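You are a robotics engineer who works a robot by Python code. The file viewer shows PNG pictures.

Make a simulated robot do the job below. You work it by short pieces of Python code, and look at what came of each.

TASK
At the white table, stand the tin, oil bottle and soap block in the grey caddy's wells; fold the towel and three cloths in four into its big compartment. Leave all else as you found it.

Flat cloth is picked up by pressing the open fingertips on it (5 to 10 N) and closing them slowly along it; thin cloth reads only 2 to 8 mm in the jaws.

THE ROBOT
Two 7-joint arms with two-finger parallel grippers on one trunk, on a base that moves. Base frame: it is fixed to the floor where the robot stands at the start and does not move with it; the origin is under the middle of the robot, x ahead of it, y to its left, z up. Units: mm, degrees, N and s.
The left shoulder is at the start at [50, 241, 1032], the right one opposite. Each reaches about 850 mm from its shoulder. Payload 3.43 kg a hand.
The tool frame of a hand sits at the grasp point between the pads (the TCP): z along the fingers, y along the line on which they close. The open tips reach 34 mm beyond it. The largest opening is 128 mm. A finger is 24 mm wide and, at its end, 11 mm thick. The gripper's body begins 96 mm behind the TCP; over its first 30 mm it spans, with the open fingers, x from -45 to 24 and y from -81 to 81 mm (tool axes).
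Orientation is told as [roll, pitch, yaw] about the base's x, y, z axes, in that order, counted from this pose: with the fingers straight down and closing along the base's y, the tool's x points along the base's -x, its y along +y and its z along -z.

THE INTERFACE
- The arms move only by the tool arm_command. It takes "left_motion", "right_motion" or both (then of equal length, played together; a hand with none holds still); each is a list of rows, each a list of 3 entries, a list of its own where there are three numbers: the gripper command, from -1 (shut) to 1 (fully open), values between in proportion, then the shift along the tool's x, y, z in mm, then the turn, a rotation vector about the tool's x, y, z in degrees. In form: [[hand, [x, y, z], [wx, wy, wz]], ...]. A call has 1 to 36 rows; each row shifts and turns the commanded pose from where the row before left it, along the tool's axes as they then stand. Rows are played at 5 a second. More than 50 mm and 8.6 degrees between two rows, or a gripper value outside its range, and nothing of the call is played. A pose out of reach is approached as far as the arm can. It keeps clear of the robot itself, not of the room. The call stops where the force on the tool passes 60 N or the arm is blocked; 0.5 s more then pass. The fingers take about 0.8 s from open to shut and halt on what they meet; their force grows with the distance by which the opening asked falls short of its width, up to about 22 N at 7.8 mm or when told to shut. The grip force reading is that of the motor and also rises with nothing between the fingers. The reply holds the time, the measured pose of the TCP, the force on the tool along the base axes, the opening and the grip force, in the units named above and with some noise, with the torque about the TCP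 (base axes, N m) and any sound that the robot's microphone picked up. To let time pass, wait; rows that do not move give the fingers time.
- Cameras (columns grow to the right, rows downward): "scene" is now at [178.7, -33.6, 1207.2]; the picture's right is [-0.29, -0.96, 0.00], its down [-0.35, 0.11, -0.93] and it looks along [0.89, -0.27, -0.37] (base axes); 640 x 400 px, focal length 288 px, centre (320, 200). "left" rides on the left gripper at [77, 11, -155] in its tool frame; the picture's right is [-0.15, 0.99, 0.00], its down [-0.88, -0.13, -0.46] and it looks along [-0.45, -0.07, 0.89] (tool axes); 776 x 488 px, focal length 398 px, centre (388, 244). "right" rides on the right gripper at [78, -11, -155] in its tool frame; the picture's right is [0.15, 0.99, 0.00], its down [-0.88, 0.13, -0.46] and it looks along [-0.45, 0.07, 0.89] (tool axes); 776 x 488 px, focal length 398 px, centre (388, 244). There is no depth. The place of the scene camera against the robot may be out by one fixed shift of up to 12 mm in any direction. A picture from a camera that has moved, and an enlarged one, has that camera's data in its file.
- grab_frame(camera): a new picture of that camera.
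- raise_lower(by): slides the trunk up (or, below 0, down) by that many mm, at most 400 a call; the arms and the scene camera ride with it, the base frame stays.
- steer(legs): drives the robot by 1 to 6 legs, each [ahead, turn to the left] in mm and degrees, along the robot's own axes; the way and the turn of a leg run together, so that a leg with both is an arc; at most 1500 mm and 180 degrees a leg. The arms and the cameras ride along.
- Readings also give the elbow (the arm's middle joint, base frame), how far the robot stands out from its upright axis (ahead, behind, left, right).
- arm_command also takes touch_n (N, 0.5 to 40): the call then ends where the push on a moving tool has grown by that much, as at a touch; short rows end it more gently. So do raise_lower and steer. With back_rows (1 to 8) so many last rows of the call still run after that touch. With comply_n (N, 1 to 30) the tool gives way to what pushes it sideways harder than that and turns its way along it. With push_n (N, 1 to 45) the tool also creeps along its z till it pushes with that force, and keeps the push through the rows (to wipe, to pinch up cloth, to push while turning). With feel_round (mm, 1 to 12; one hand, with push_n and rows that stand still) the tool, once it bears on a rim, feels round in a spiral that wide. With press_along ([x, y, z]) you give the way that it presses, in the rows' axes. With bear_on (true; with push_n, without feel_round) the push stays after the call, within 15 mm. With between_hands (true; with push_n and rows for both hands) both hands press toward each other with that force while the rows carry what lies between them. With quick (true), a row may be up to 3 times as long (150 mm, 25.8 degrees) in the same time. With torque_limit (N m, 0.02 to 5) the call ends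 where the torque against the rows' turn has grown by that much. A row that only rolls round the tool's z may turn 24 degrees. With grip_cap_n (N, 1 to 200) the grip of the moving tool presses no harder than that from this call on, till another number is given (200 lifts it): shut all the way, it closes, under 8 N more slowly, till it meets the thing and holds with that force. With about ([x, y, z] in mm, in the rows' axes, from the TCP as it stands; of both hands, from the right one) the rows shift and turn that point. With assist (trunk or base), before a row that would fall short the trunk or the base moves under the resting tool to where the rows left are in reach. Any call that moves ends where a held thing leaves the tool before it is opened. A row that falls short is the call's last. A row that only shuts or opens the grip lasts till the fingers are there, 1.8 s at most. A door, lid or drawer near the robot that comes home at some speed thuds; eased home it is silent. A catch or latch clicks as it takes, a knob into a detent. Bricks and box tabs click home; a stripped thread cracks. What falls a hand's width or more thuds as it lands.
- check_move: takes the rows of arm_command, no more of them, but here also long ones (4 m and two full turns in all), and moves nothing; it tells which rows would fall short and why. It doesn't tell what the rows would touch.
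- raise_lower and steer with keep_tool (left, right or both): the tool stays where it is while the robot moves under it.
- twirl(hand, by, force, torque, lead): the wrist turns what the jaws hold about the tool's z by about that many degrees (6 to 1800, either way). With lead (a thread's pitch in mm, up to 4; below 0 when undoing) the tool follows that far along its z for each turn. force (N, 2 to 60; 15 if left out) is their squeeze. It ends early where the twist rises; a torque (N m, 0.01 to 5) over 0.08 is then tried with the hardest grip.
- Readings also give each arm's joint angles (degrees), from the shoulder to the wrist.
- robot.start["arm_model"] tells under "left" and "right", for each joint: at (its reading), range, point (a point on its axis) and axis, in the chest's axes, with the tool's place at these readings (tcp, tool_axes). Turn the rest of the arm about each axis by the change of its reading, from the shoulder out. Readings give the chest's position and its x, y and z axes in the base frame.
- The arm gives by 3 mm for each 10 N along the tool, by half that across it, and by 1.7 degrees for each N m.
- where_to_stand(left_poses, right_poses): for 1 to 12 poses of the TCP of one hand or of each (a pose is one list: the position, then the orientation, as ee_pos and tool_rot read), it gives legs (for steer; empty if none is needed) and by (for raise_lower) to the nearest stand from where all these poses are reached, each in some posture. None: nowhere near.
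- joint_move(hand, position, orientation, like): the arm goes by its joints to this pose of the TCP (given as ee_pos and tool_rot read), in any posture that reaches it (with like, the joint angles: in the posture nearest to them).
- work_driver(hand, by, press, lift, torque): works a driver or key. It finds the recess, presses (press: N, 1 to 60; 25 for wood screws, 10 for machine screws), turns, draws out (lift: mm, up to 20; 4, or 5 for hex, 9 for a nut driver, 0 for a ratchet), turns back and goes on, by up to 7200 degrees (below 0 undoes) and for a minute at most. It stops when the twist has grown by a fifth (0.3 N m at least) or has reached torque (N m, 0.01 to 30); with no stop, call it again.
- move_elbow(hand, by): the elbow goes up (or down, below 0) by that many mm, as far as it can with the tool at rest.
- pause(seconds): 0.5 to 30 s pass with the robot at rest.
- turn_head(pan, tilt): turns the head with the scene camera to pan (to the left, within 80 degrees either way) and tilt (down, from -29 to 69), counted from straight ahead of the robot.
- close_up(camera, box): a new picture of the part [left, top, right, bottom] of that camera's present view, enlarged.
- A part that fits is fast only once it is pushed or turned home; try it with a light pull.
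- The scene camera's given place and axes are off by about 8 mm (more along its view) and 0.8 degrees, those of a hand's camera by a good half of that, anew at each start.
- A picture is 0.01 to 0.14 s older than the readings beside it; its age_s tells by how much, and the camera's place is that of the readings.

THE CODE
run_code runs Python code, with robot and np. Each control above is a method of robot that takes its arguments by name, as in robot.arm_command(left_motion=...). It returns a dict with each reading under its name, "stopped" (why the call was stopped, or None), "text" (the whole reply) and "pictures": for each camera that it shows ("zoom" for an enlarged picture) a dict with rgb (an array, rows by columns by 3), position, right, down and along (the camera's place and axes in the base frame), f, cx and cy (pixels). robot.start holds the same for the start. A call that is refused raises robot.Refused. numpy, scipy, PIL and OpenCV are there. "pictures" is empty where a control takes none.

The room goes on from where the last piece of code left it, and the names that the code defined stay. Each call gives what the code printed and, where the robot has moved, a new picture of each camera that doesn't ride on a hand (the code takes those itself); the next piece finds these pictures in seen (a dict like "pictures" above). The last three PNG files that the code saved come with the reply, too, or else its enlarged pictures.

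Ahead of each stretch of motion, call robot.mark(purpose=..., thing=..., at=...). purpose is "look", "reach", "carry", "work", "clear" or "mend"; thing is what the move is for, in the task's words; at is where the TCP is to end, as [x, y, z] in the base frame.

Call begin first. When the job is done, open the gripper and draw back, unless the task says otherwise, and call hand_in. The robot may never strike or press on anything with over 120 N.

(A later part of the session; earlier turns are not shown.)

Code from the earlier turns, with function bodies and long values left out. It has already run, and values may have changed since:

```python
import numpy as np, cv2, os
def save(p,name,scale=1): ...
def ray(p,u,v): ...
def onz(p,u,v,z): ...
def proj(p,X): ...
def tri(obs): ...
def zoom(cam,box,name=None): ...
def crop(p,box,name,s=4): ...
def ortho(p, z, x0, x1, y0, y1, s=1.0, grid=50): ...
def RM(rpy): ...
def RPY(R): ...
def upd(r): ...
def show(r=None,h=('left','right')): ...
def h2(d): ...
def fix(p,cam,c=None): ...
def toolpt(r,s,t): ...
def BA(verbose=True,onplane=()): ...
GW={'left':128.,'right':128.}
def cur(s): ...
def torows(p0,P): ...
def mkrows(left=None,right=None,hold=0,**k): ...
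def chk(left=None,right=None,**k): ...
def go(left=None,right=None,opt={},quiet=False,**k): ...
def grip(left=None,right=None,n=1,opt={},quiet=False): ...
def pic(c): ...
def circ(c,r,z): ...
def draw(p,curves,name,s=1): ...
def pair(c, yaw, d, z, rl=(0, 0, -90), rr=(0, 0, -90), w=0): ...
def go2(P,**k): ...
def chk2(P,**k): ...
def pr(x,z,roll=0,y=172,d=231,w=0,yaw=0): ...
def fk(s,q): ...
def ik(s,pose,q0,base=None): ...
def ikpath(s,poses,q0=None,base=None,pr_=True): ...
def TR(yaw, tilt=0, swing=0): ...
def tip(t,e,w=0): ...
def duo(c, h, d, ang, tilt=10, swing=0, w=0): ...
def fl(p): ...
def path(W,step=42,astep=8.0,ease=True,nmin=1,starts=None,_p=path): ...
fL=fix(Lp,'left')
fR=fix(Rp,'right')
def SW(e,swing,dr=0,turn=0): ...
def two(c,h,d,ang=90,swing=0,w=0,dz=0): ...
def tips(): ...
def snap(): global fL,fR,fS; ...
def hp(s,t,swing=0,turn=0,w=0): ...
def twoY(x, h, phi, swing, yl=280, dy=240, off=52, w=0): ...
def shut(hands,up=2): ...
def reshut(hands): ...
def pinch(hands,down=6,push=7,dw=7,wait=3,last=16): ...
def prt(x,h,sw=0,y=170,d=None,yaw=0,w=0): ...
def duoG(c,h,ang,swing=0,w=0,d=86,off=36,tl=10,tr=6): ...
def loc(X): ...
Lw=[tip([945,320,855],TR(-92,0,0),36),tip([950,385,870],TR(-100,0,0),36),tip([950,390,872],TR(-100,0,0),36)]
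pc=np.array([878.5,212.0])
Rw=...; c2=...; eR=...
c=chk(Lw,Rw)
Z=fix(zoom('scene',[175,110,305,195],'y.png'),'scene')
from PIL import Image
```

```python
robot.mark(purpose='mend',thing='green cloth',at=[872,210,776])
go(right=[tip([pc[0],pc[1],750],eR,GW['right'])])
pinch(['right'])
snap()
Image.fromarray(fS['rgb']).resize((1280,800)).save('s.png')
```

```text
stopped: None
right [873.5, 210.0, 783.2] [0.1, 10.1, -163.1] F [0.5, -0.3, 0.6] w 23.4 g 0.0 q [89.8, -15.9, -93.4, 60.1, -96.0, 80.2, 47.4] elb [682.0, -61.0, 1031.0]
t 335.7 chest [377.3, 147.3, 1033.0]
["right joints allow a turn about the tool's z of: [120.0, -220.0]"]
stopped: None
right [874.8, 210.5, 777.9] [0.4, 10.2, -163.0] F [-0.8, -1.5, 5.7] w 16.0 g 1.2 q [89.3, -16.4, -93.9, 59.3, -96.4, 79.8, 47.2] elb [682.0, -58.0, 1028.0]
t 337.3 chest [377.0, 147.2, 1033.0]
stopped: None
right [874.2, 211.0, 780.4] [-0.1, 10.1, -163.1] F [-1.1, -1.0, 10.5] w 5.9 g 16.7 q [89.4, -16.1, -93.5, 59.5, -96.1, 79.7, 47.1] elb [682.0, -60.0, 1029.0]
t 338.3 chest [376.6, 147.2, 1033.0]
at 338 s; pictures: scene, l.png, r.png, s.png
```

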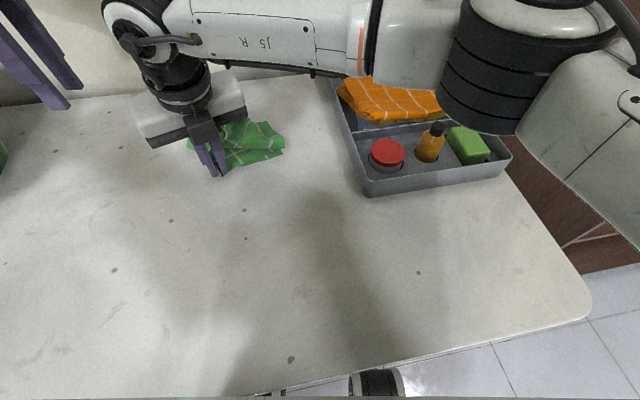

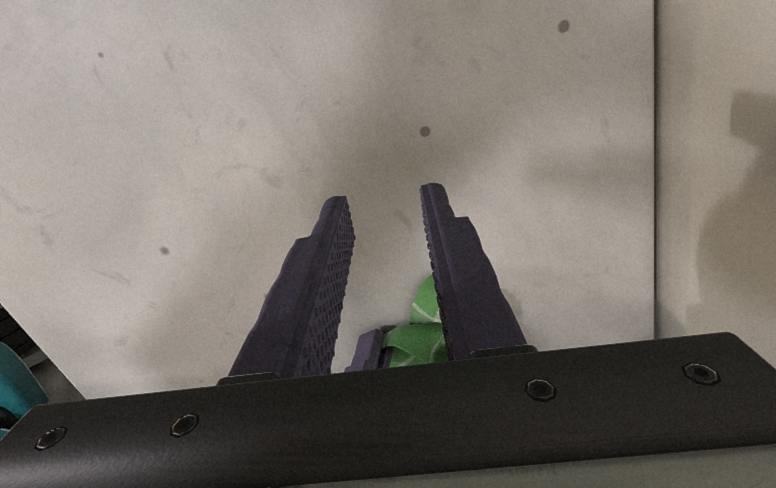

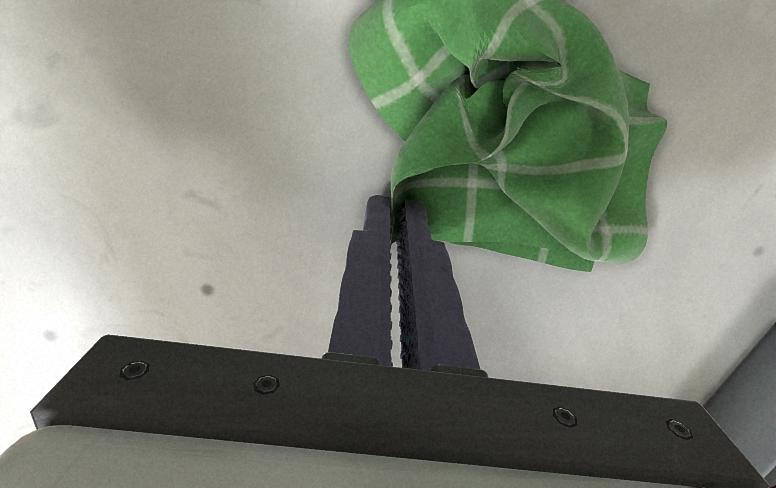

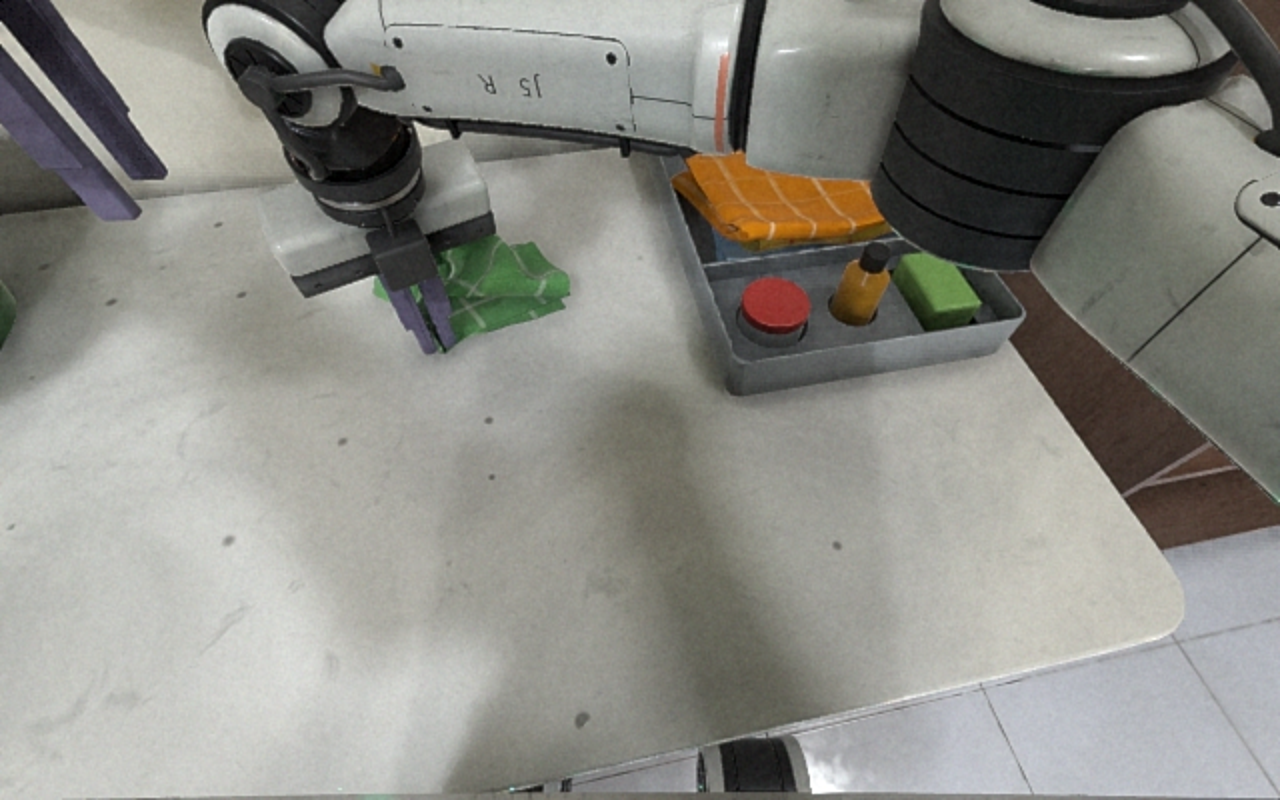

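```python
z=[[0,0,0],[0,0,0]]
r=robot.arm_command(right_motion=[[-1,[0,0,-3],[0,0,0]],[-1]+z],grip_cap_n=200);upd(r);show(r,['right'])
print(chk(right=[tip([800,200,760],eR),tip([690,175,760],eR)]))
```

```text
stopped: None
right [873.7, 210.3, 779.3] [-0.2, 10.1, -163.1] F [0.5, -0.3, 5.2] w 2.7 g 9.5 q [89.3, -15.8, -93.6, 60.1, -96.1, 79.6, 47.3] elb [682.0, -61.0, 1028.0]
t 339.0 chest [377.1, 147.2, 1032.9]
6 rows: every row is in reach
{'stopped': None, 'text': 'every row is in reach', 'every row is in reach': '', 'pictures': {}}
at 339 s; pictures: scene
```

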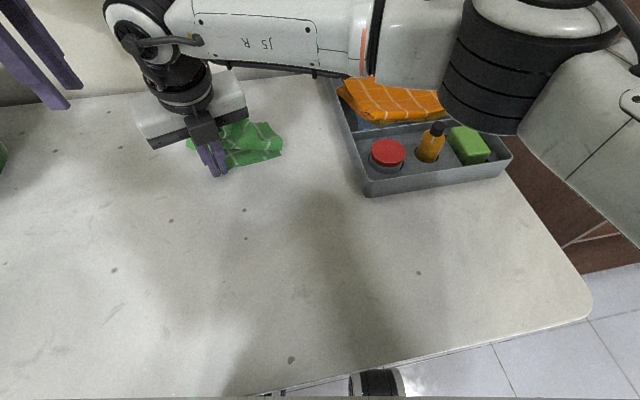

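```python
robot.mark(purpose='mend',thing='green cloth',at=[665,175,795])
go(right=[tip([870,210,756],eR),tip([800,200,762],eR),tip([670,175,762],eR)],step=20)
snap()
Image.fromarray(fS['rgb']).resize((1280,800)).save('s.png')
```

```text
stopped: None
right [664.9, 172.5, 794.9] [0.3, 10.0, -163.0] F [0.3, -0.9, 0.4] w 2.7 g 9.7 q [93.4, -2.6, -93.2, 114.9, -98.4, 85.5, 88.6] elb [682.0, -133.0, 1050.0]
t 341.7 chest [377.3, 147.4, 1033.0]
["right joints allow a turn about the tool's z of: [90.0, -260.0]"]
at 342 s; pictures: scene, l.png, r.png, s.png
```

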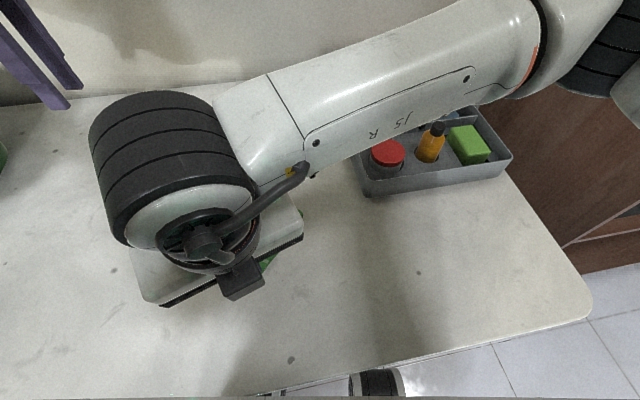

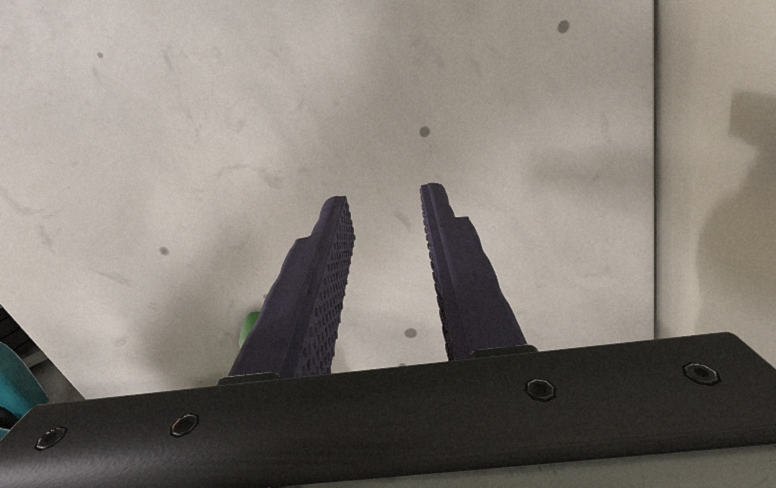

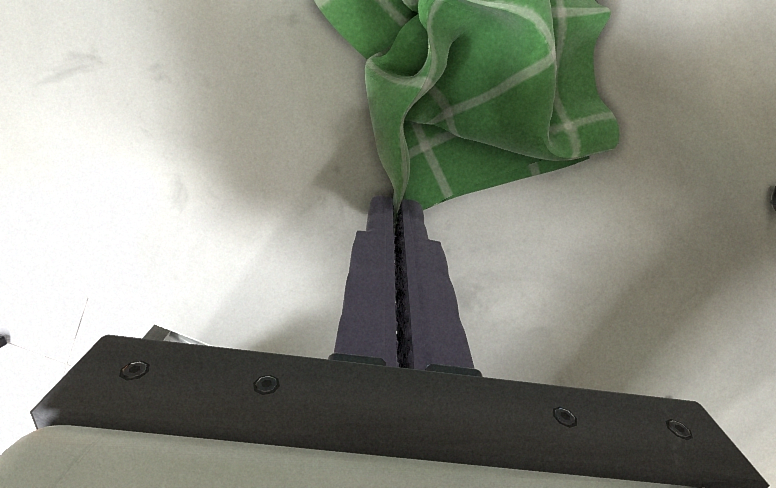

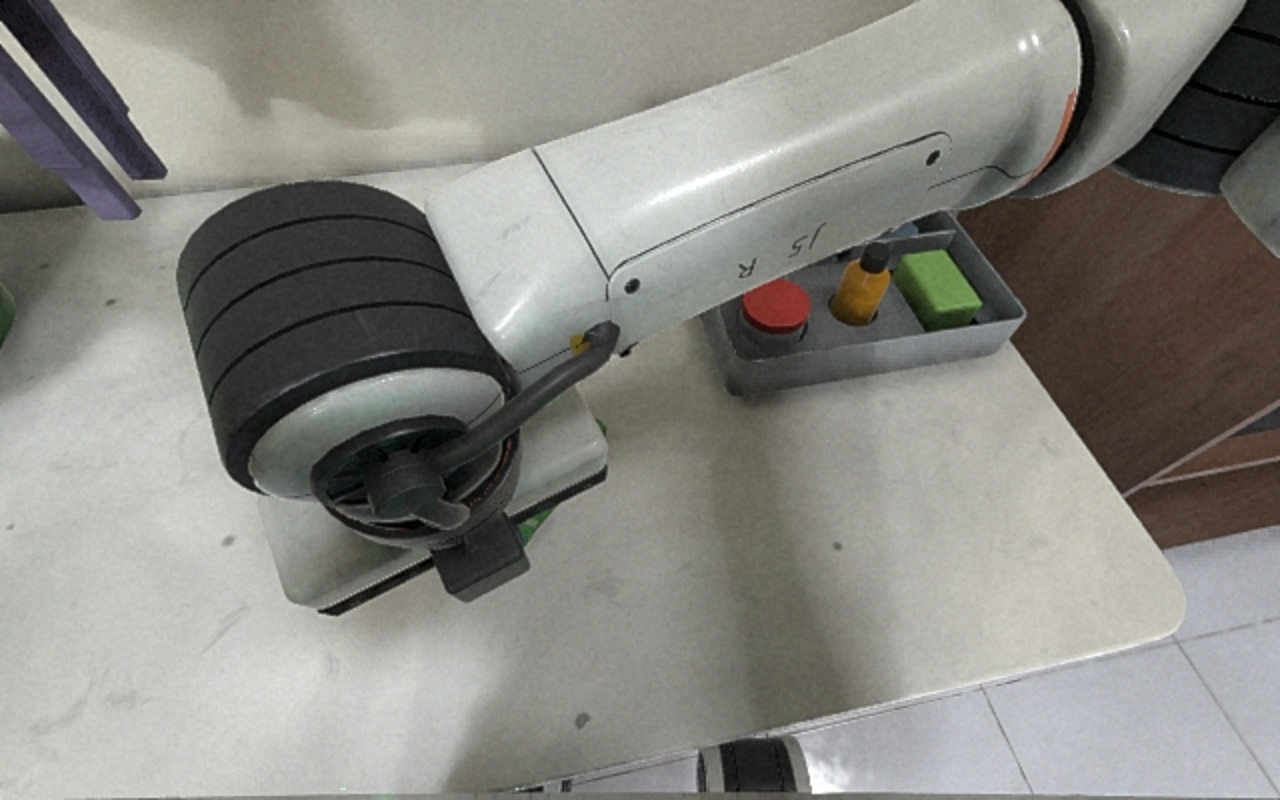

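```python
print(fS['position'])
for top,sw in [((790,270,1075),30),((800,280,1075),40),((780,250,1075),20)]:
    P=[tip([700,190,860],TR(-150,-5,0)),tip([750,230,980],SW(np.array([0,0,-115.]),sw*0.6,0,0)),tip(top,SW(np.array([0,0,-90.]),sw,0,0)),
       tip([790,200,950],SW(np.array([0,0,-90.]),sw*0.6,0,0)),tip([780,110,830],SW(np.array([0,0,-90.]),8,0,0)),tip([780,35,765],[0,0,-90])]
    print(top,sw,chk(right=P)['text'])
```

```text
[ 524.15  112.5  1138.9 ]
22 rows: right hand would fall short: row 9, 10, 11, 12 (row 9: the arm would meet the robot's body; short by 11.0 mm and 3.0 degrees; another posture of the arm reaches the last pose; with assist the robot looks for a place from which the rows are in reach)
(790, 270, 1075) 30 right hand would fall short: row 9, 10, 11, 12 (row 9: the arm would meet the robot's body; short by 11.0 mm and 3.0 degrees; another posture of the arm reaches the last pose; with assist the robot looks for a place from which the rows are in reach)
22 rows: right hand would fall short: row 10, 11, 12 (row 10: the arm would meet the robot's body; short by 30.0 mm and 8.0 degrees; another posture of the arm reaches the last pose; with assist the robot looks for a place from which the rows are in reach)
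(800, 280, 1075) 40 right hand would fall short: row 10, 11, 12 (row 10: the arm would meet the robot's body; short by 30.0 mm and 8.0 degrees; another posture of the arm reaches the last pose; with assist the robot looks for a place from which the rows are in reach)
21 rows: right hand would fall short: row 9, 10, 11 (row 9: the arm would meet the robot's body; short by 29.0 mm and 8.0 degrees; another posture of the arm reaches the last pose; with assist the robot looks for a place from which the rows are in reach)
(780, 250, 1075) 20 right hand would fall short: row 9, 10, 11 (row 9: the arm would meet the robot's body; short by 29.0 mm and 8.0 degrees; another posture of the arm reaches the last pose; with assist the robot looks for a place from which the rows are in reach)
at 342 s; pictures: scene
```

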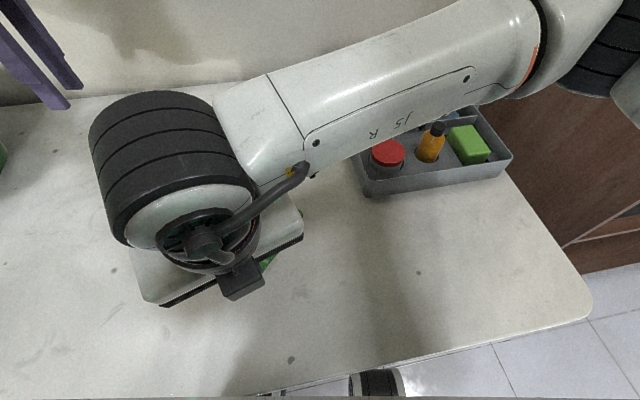

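```python
e90=np.array([0,0,-90.])
for top,sw in [((850,230,1070),25),((880,230,1070),35),((830,200,1070),15),((900,250,1070),45),((850,260,1060),28)]:
    P=[tip([720,185,840],TR(-150,-5,0)),tip([(720+top[0])/2+25,210,950],SW(np.array([0,0,-118.]),sw*0.5,0,0)),tip(top,SW(e90,sw,0,0)),
       tip([830,190,950],SW(e90,sw*0.6,0,0)),tip([800,110,830],SW(e90,8,0,0)),tip([780,35,765],[0,0,-90])]
    print(top,sw);chk(right=P)
```

```text
(850, 230, 1070) 25
21 rows: right hand would fall short: row 9, 10, 11 (row 9: the arm would meet the robot's body; short by 21.0 mm and 5.0 degrees; another posture of the arm reaches the last pose; with assist the robot looks for a place from which the rows are in reach)
(880, 230, 1070) 35
21 rows: right hand would fall short: row 9, 10, 11 (row 9: the arm would meet the robot's body; short by 8.0 mm and 2.0 degrees; another posture of the arm reaches the last pose; with assist the robot looks for a place from which the rows are in reach)
(830, 200, 1070) 15
20 rows: right hand would fall short: row 8, 9, 10 (row 8: the arm would meet the robot's body; short by 9.0 mm and 2.0 degrees; another posture of the arm reaches the last pose; with assist the robot looks for a place from which the rows are in reach)
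(900, 250, 1070) 45
22 rows: right hand would fall short: row 10, 11, 12 (row 10: the arm would meet the robot's body; short by 22.0 mm and 6.0 degrees; another posture of the arm reaches the last pose; with assist the robot looks for a place from which the rows are in reach)
(850, 260, 1060) 28
21 rows: right hand would fall short: row 9, 10, 11 (row 9: the arm would meet the robot's body; short by 24.0 mm and 6.0 degrees; another posture of the arm reaches the last pose; with assist the robot looks for a place from which the rows are in reach)
at 342 s; pictures: scene
```

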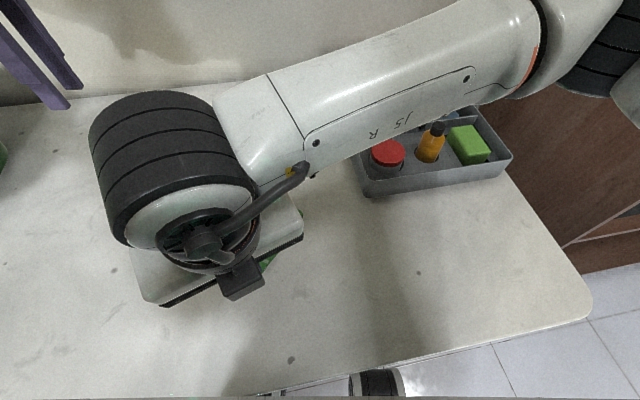

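```python
for top,sw,tl in [((880,240,1070),55,0),((900,250,1070),65,0),((850,280,1070),30,30),((830,290,1070),20,45),((860,280,1070),45,25)]:
    eT=SW(TR(-90,-tl,0),sw,0,0)
    P=[tip([720,185,840],TR(-150,-8,0)),tip([(720+top[0])/2+10,220,950],SW(TR(-118,-tl*.55,0),sw*0.5,0,0)),tip(top,eT),
       tip([830,200,950],SW(TR(-90,-tl*.6,0),sw*0.6,0,0)),tip([800,110,830],SW(TR(-90,-tl*.2,0),sw*.2,0,0)),tip([780,35,765],[0,0,-90])]
    print(top,sw,tl,RM(eT)[:,2].round(2));chk(right=P)
```

```text
(880, 240, 1070) 55 0 [ 0.82  0.   -0.57]
23 rows: right hand would fall short: row 12 (row 12: the arm would meet the robot's body; short by 20.0 mm and 7.0 degrees; another posture of the arm reaches the last pose; with assist the robot looks for a place from which the rows are in reach)
(900, 250, 1070) 65 0 [ 0.91  0.   -0.42]
24 rows: right hand would fall short: row 11, 12, 13 (row 11: the arm would meet the robot's body; short by 4.0 mm and 1.0 degrees; another posture of the arm reaches the last pose; with assist the robot looks for a place from which the rows are in reach)
(850, 280, 1070) 30 30 [ 0.43  0.5  -0.75]
22 rows: every row is in reach
(830, 290, 1070) 20 45 [ 0.24  0.71 -0.66]
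23 rows: every row is in reach
(860, 280, 1070) 45 25 [ 0.64  0.42 -0.64]
23 rows: every row is in reach
at 342 s; pictures: scene
```

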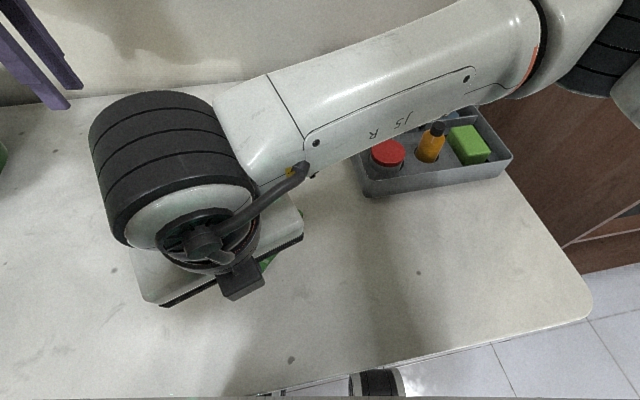

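```python
top,sw,tl=(855,265,1080),42,24
eT=SW(TR(-90,-tl,0),sw,0,0)
P=[tip([720,185,840],TR(-150,-8,0)),tip([(720+top[0])/2+10,215,950],SW(TR(-118,-tl*.55,0),sw*0.5,0,0)),tip(top,eT)]
if 'every' in chk(right=P)['text']:
    robot.mark(purpose='mend',thing='green cloth',at=[float(v) for v in P[-1][:3]])
    go(right=P,step=30)
    snap()
    Image.fromarray(fS['rgb']).resize((1280,800)).save('s.png')
```

```text
14 rows: every row is in reach
stopped: None
right [835.1, 251.1, 1103.1] [44.6, 17.9, -72.9] F [-0.4, -2.0, 0.2] w 2.7 g 10.0 q [114.7, -2.2, -71.3, 88.1, -101.1, 75.9, -15.0] elb [652.0, -129.0, 1168.0]
t 345.4 chest [377.4, 147.3, 1033.0]
["right joints allow a turn about the tool's z of: [190.0, -150.0]"]
at 347 s; pictures: scene, l.png, r.png, s.png
```

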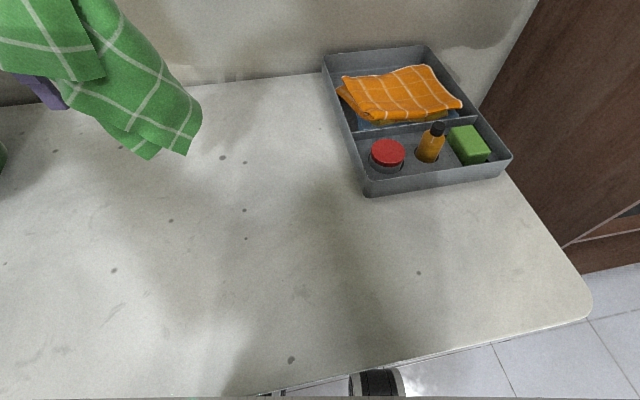

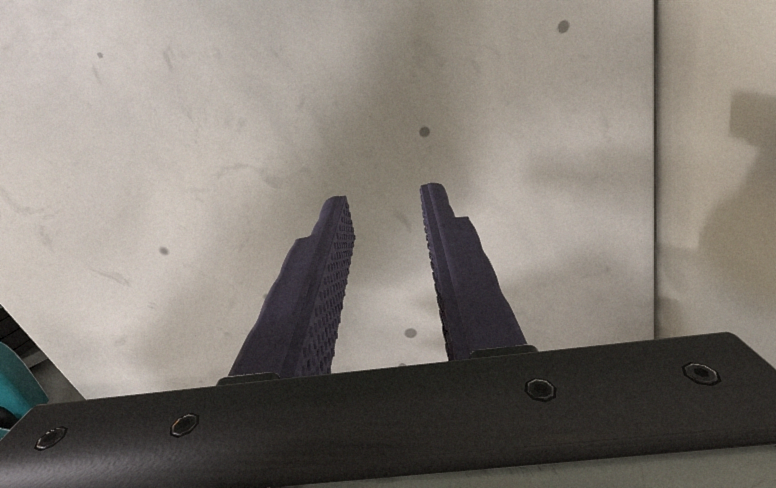

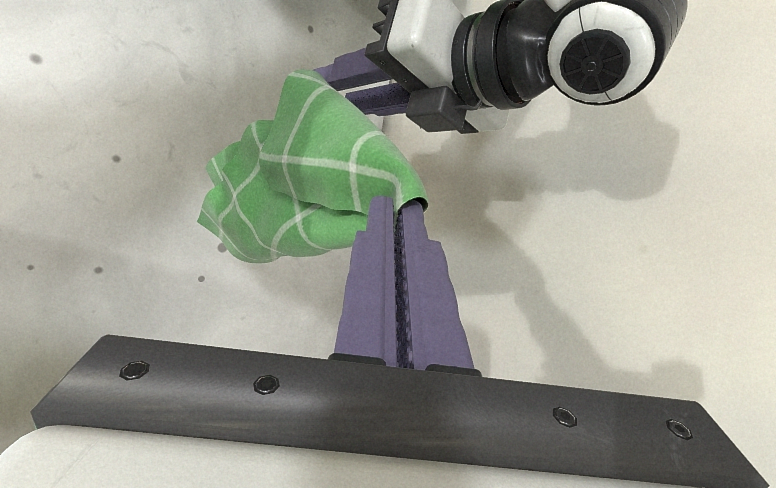

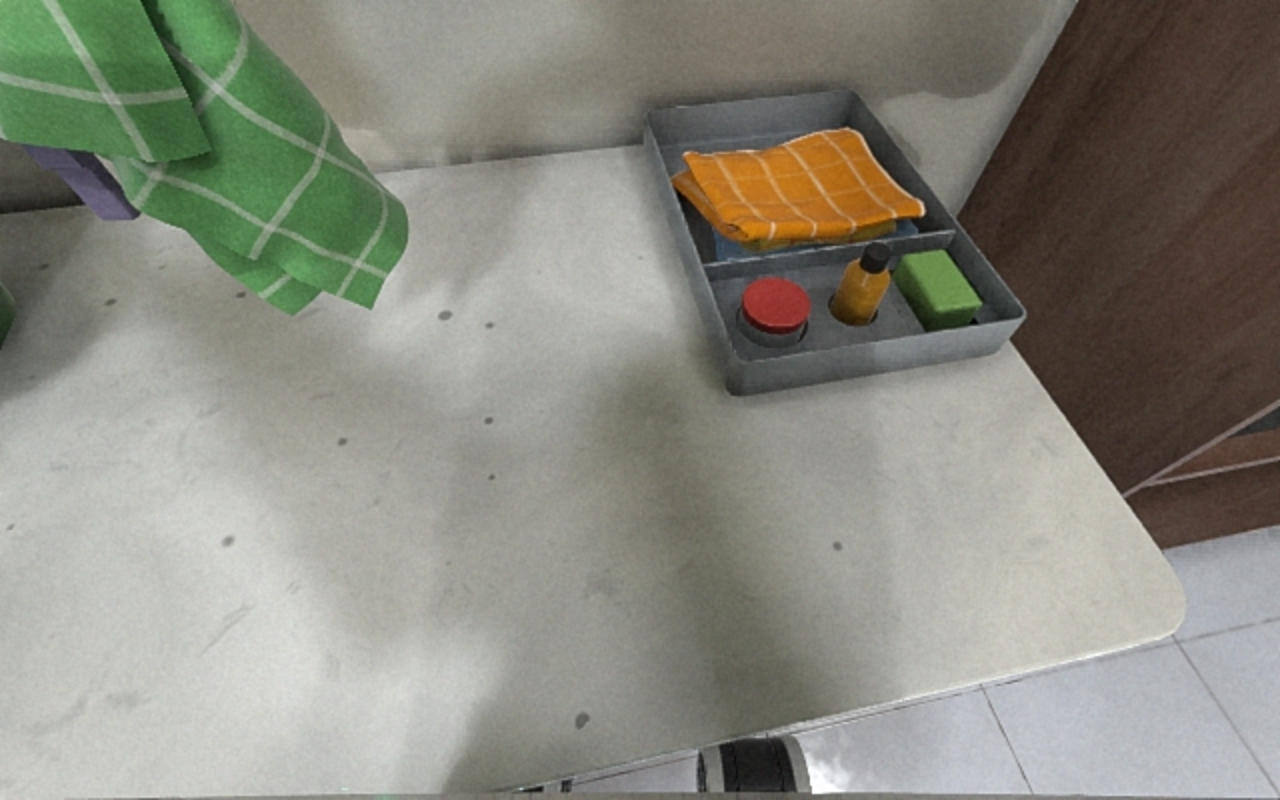

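```python
robot.mark(purpose='look',thing='green cloth',at=[835,251,1103])
r=robot.turn_head(pan=25,tilt=32);upd(r)
snap()
Image.fromarray(fS['rgb']).resize((1280,800),Image.LANCZOS).save('s.png')
```

```text
at 349 s; pictures: scene, l.png, r.png, s.png
```

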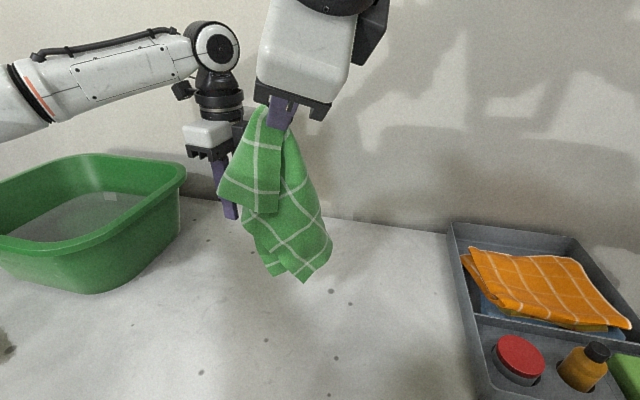

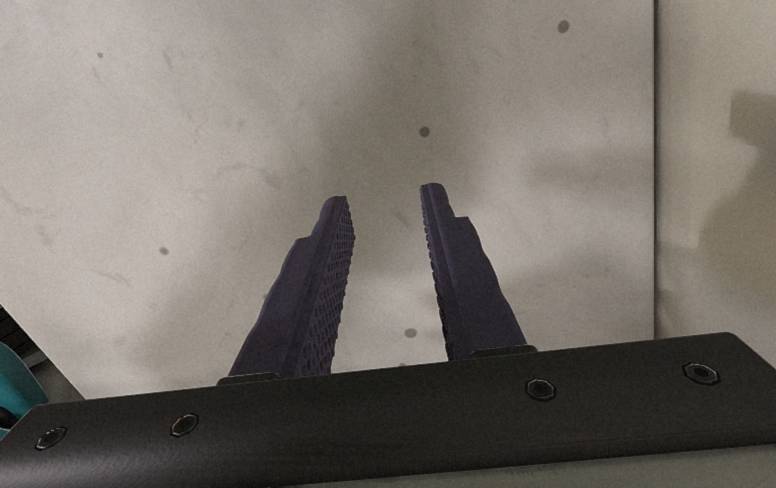

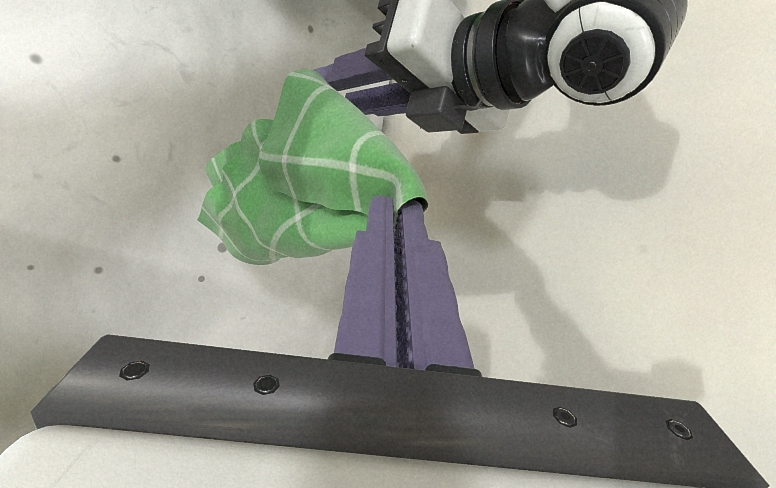

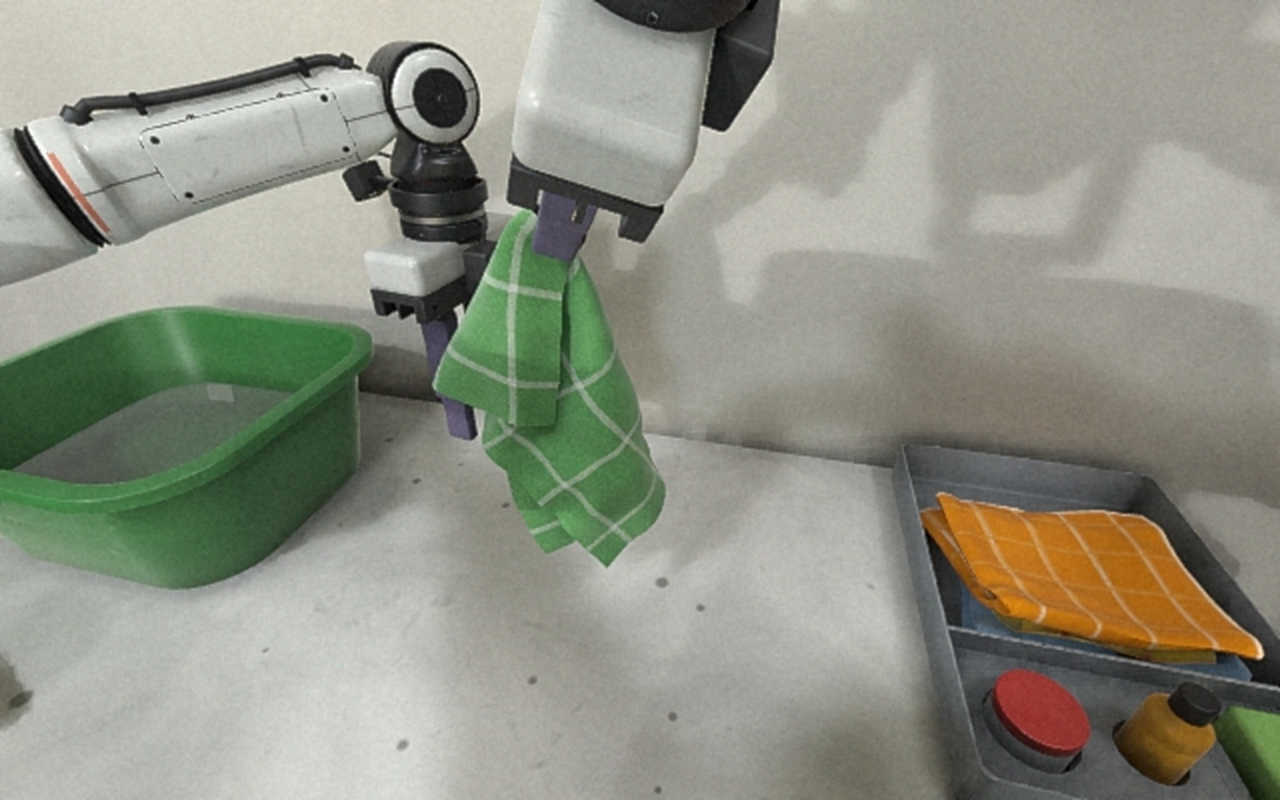

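```python
print(tri([(fS,304,284),(fR,197,220)]))
P=[tip([835,247,1040],SW(TR(-98,-22,0),38,0,0)),tip([770,180,930],SW(TR(-118,-16,0),22,0,0)),tip([700,112,820],SW(TR(-134,-10,0),6,0,0)),tip([655,68,765],TR(-137,-8,0))]
if 'every' in chk(right=P)['text']:
    robot.mark(purpose='mend',thing='green cloth',at=[float(v) for v in P[-1][:3]])
    go(right=P,step=22)
    snap()
    Image.fromarray(fS['rgb']).resize((1280,800),Image.LANCZOS).save('s.png')
```

```text
(array([847.15, 238.99, 827.58]), [0.5, 0.5])
11 rows: every row is in reach
stopped: None
right [651.0, 63.8, 799.5] [0.0, 8.0, -137.0] F [-0.3, -0.4, 0.7] w 2.7 g 10.2 q [88.8, 22.1, -88.9, 131.0, -96.9, 86.5, 53.4] elb [640.0, -259.0, 1027.0]
t 353.7 chest [377.3, 147.4, 1033.0]
["right joints allow a turn about the tool's z of: [120.0, -220.0]"]
at 354 s; pictures: scene, l.png, r.png, s.png
```

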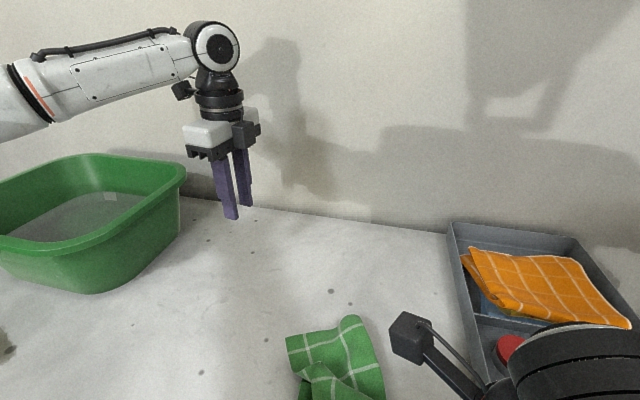

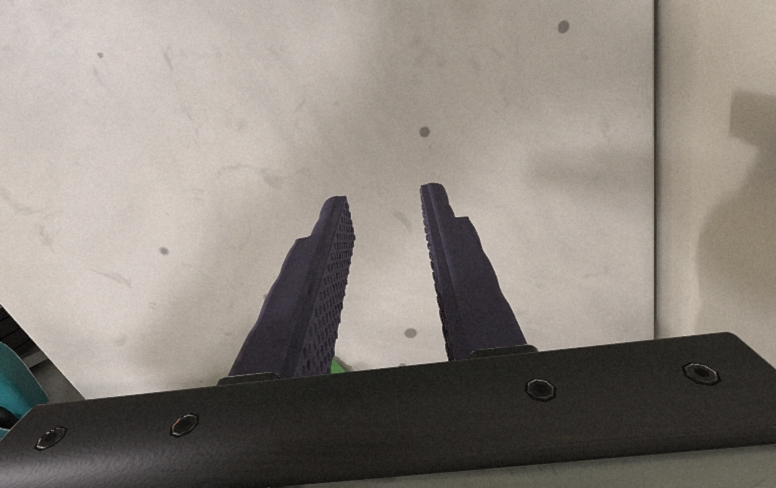

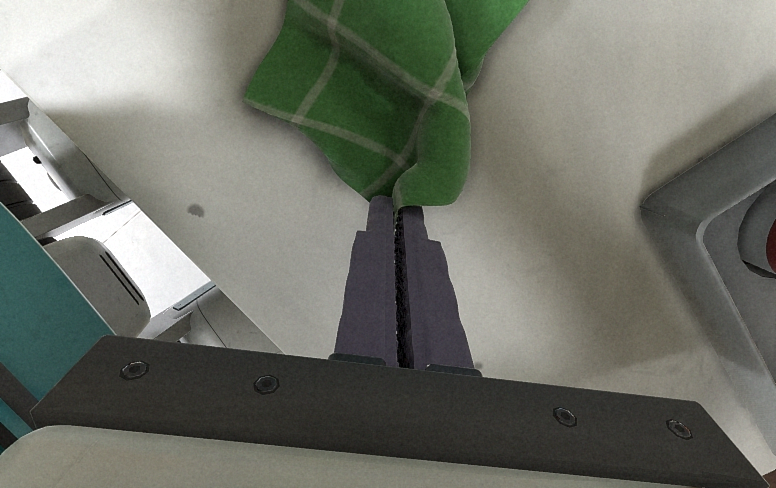

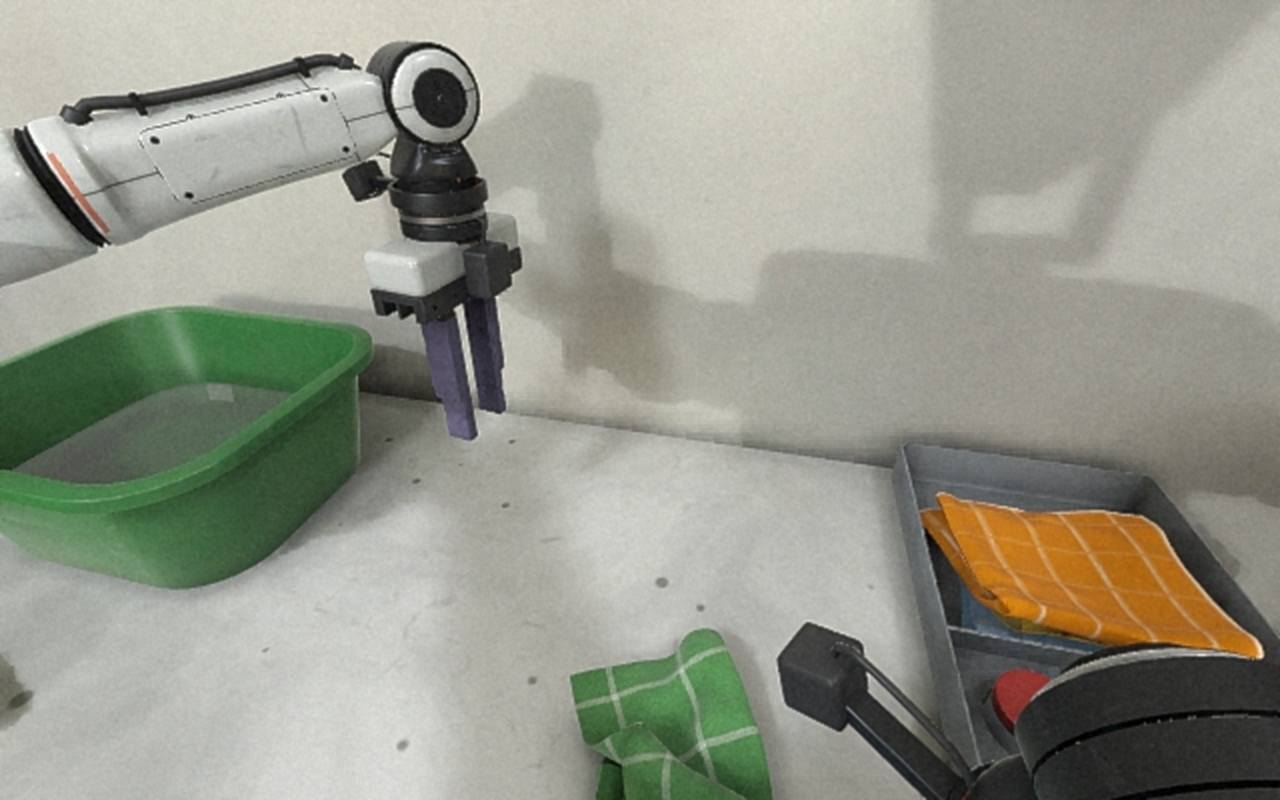

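```python
robot.mark(purpose='look',thing='green cloth',at=[651,64,800])
r=robot.turn_head(pan=15,tilt=56);upd(r)
snap()
Z=zoom('scene',[180,120,400,340],'z.png')
Image.fromarray(ortho(fS,748,600,950,0,350,2.5,50)).save('o.png')
```

```text
at 355 s; pictures: scene, r.png, z.png, o.png
```

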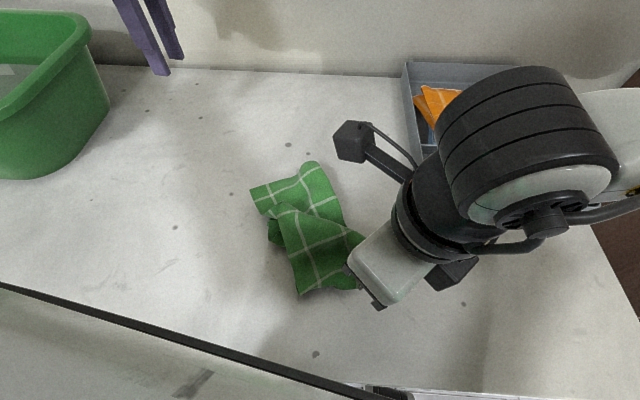

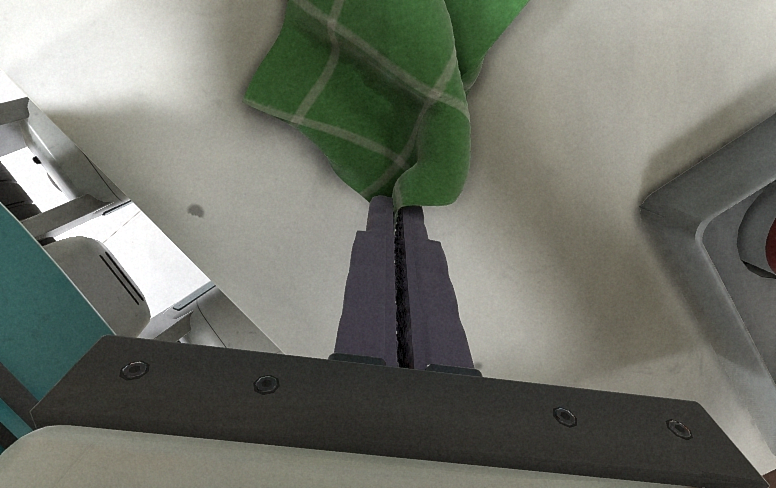

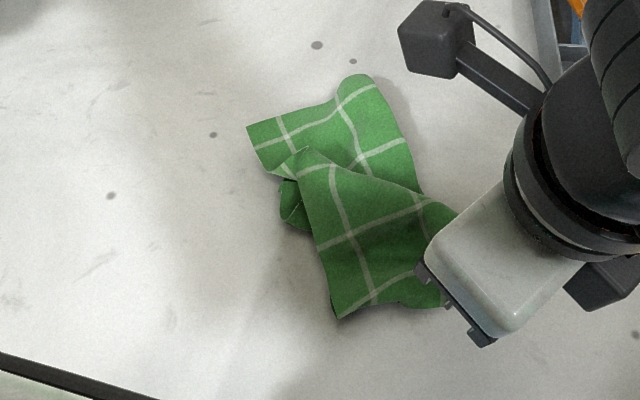

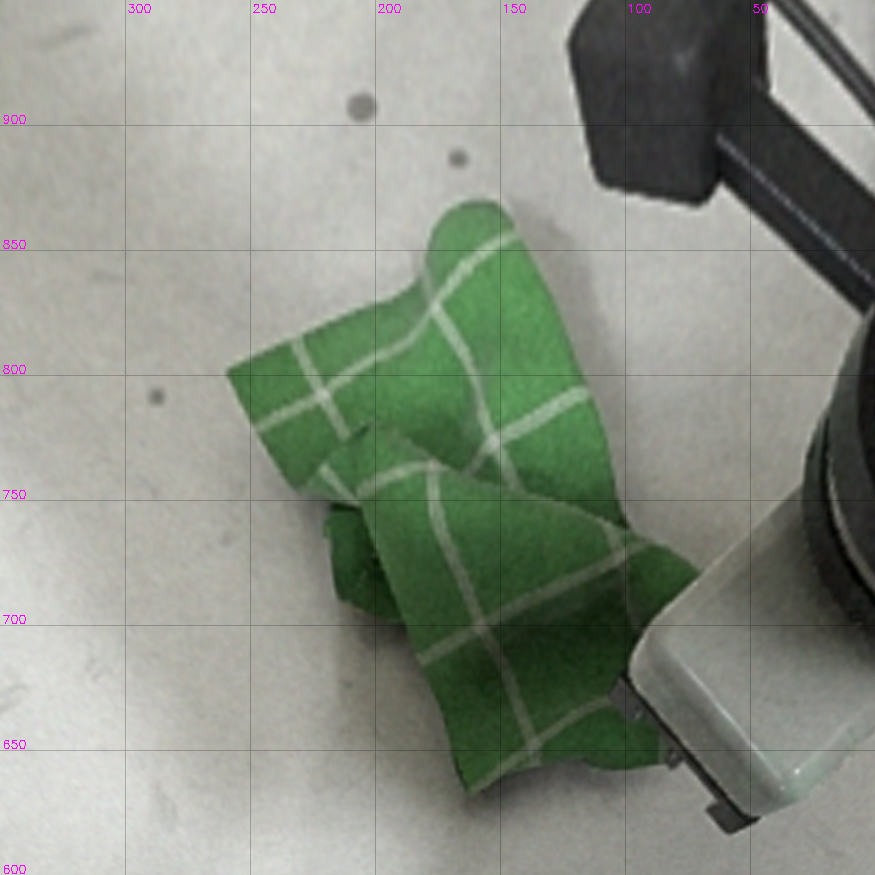

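```python
eL=TR(-160,10,0)
P=[tip([915,280,860],TR(-130,5,0),40),tip([868,160,800],eL,44)]
if 'every' in chk(left=P)['text']:
    robot.mark(purpose='mend',thing='green cloth',at=[float(v) for v in P[-1][:3]])
    go(left=P)
    snap()
    Z=fix(zoom('scene',[230,120,390,220],'z.png'),'scene')
```

```text
9 rows: every row is in reach
stopped: None
left [873.4, 161.6, 833.5] [0.1, -10.1, -160.1] F [-0.2, 0.0, -0.3] w 44.1 g 0.1 q [94.0, 29.9, -90.1, 84.9, 103.4, -92.5, -92.1] elb [780.0, 445.0, 1053.0]
t 357.4 chest [377.3, 147.3, 1033.8]
["left joints allow a turn about the tool's z of: [80.0, -280.0]"]
at 357 s; pictures: scene, l.png, r.png, z.png
```

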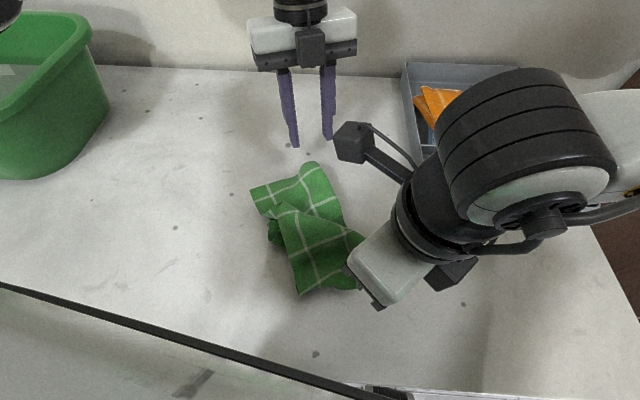

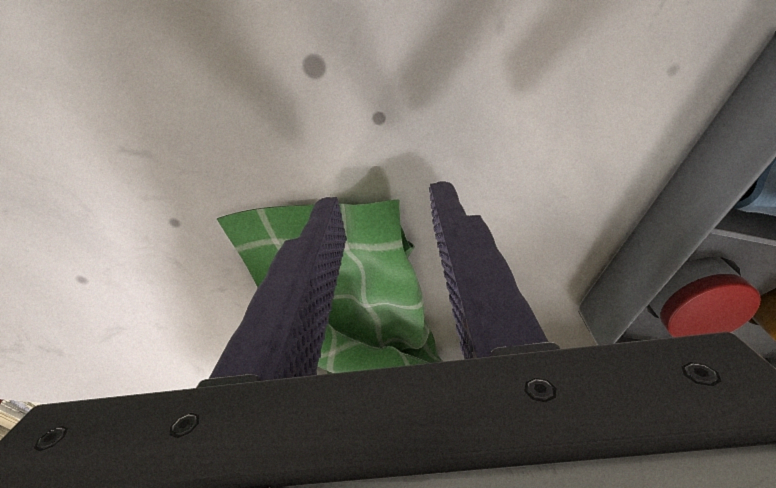

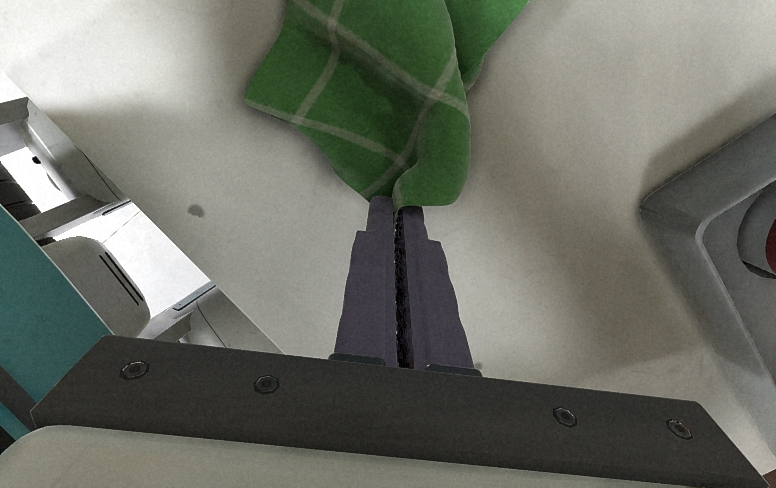

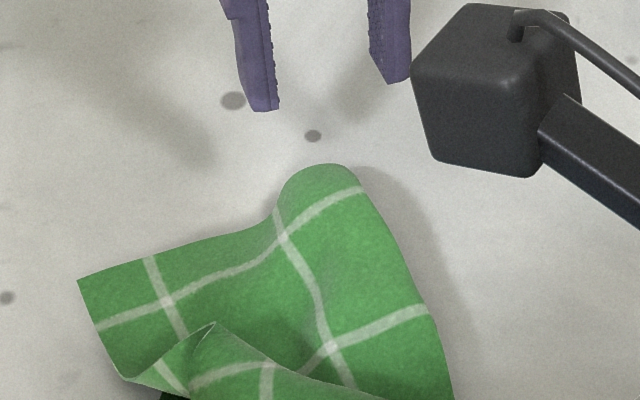

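```python
ZL=fix(zoom('left',[270,170,470,295],'zl.png'),'left')
print('line2 cross',tri([(Z,283,237),(fL,347,246)]))
print('line2 edge',tri([(Z,275,210),(fL,343,204)]))
print('line1 edge',tri([(Z,148,258),(fL,261,209)]))
print('corner',tri([(Z,77,280),(fL,218,218)]))
print('line2 cross2',tri([(Z,331,348),(fL,366,305)]))
for u in (360,375,390,398):
    best=min(((tri([(Z,a,b),(fL,u,202)])) for a,b in [(279,195),(283,183),(290,175),(300,168),(315,164),(330,163),(345,167),(355,175),(361,187)]),key=lambda t:t[1][0]);print(u,best)
```

```text
line2 cross (array([814.53, 174.58, 765.49]), [0.5, 0.5])
line2 edge (array([837.93, 180.76, 753.83]), [0.8, 0.8])
line1 edge (array([817.63, 233.54, 743.55]), [0.3, 0.3])
corner (array([804.94, 261.67, 743.32]), [0.1, 0.1])
line2 cross2 (array([762.55, 152.8 , 764.05]), [1.2, 1.2])
360 (array([848.1 , 172.9 , 765.35]), [0.9, 0.9])
375 (array([851.8 , 163.47, 768.57]), [0.2, 0.2])
390 (array([853.13, 156.01, 768.27]), [0.9, 0.9])
398 (array([852.87, 150.34, 766.18]), [0.2, 0.2])
at 357 s; pictures: zl.png
```

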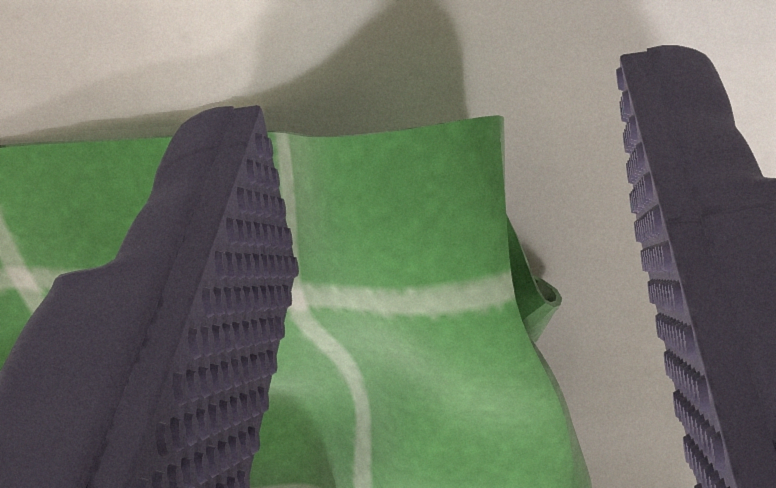

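```python
Z2=fix(zoom('scene',[250,200,410,300],'z.png'),'scene')
ZR=fix(zoom('right',[220,20,500,220],'zr.png'),'right')
print(Z2['rgb'].shape,ZR['rgb'].shape)
```

```text
(400, 640, 3) (488, 776, 3)
at 357 s; pictures: z.png, zr.png
```

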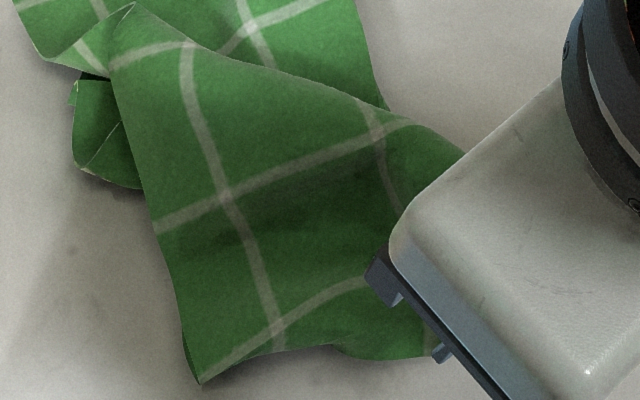

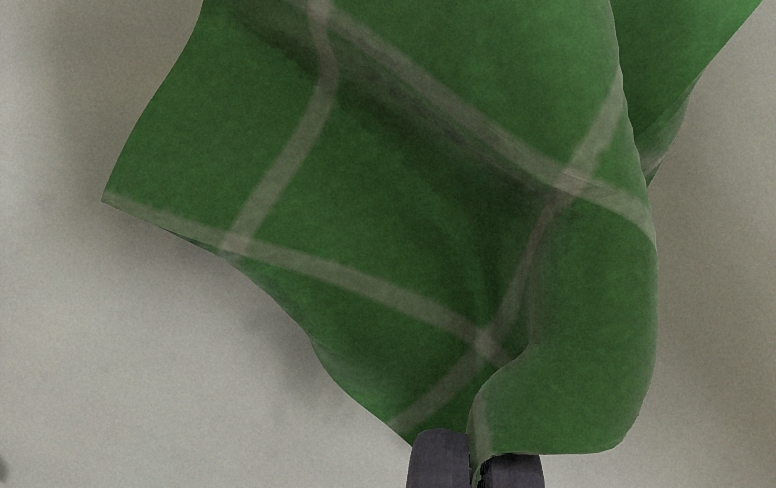

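```python
print('K2',tri([(Z2,200,384),(ZR,103,202)]))
print('c11',tri([(Z2,277,328),(ZR,235,243)]))
print('c12',tri([(Z2,225,197),(ZR,318,8)]))
print('c22',tri([(Z2,379,132),(ZR,567,182)]))
print('c21',onz(fR,405,157,750))
print(tips())
```

```text
K2 (array([629.62, 159.81, 754.42]), [1.5, 1.5])
c11 (array([646.79, 135.72, 762.75]), [1.0, 1.0])
c12 (array([687.59, 155.16, 773.48]), [1.2, 1.2])
c22 (array([702.26, 105.1 , 798.55]), [0.4, 0.4])
c21 [676.66  85.56 750.  ]
{'left': array([867.81, 159.51, 800.03]), 'right': array([654.62,  67.09, 765.92])}
at 357 s; pictures: none, as the robot has not moved
```

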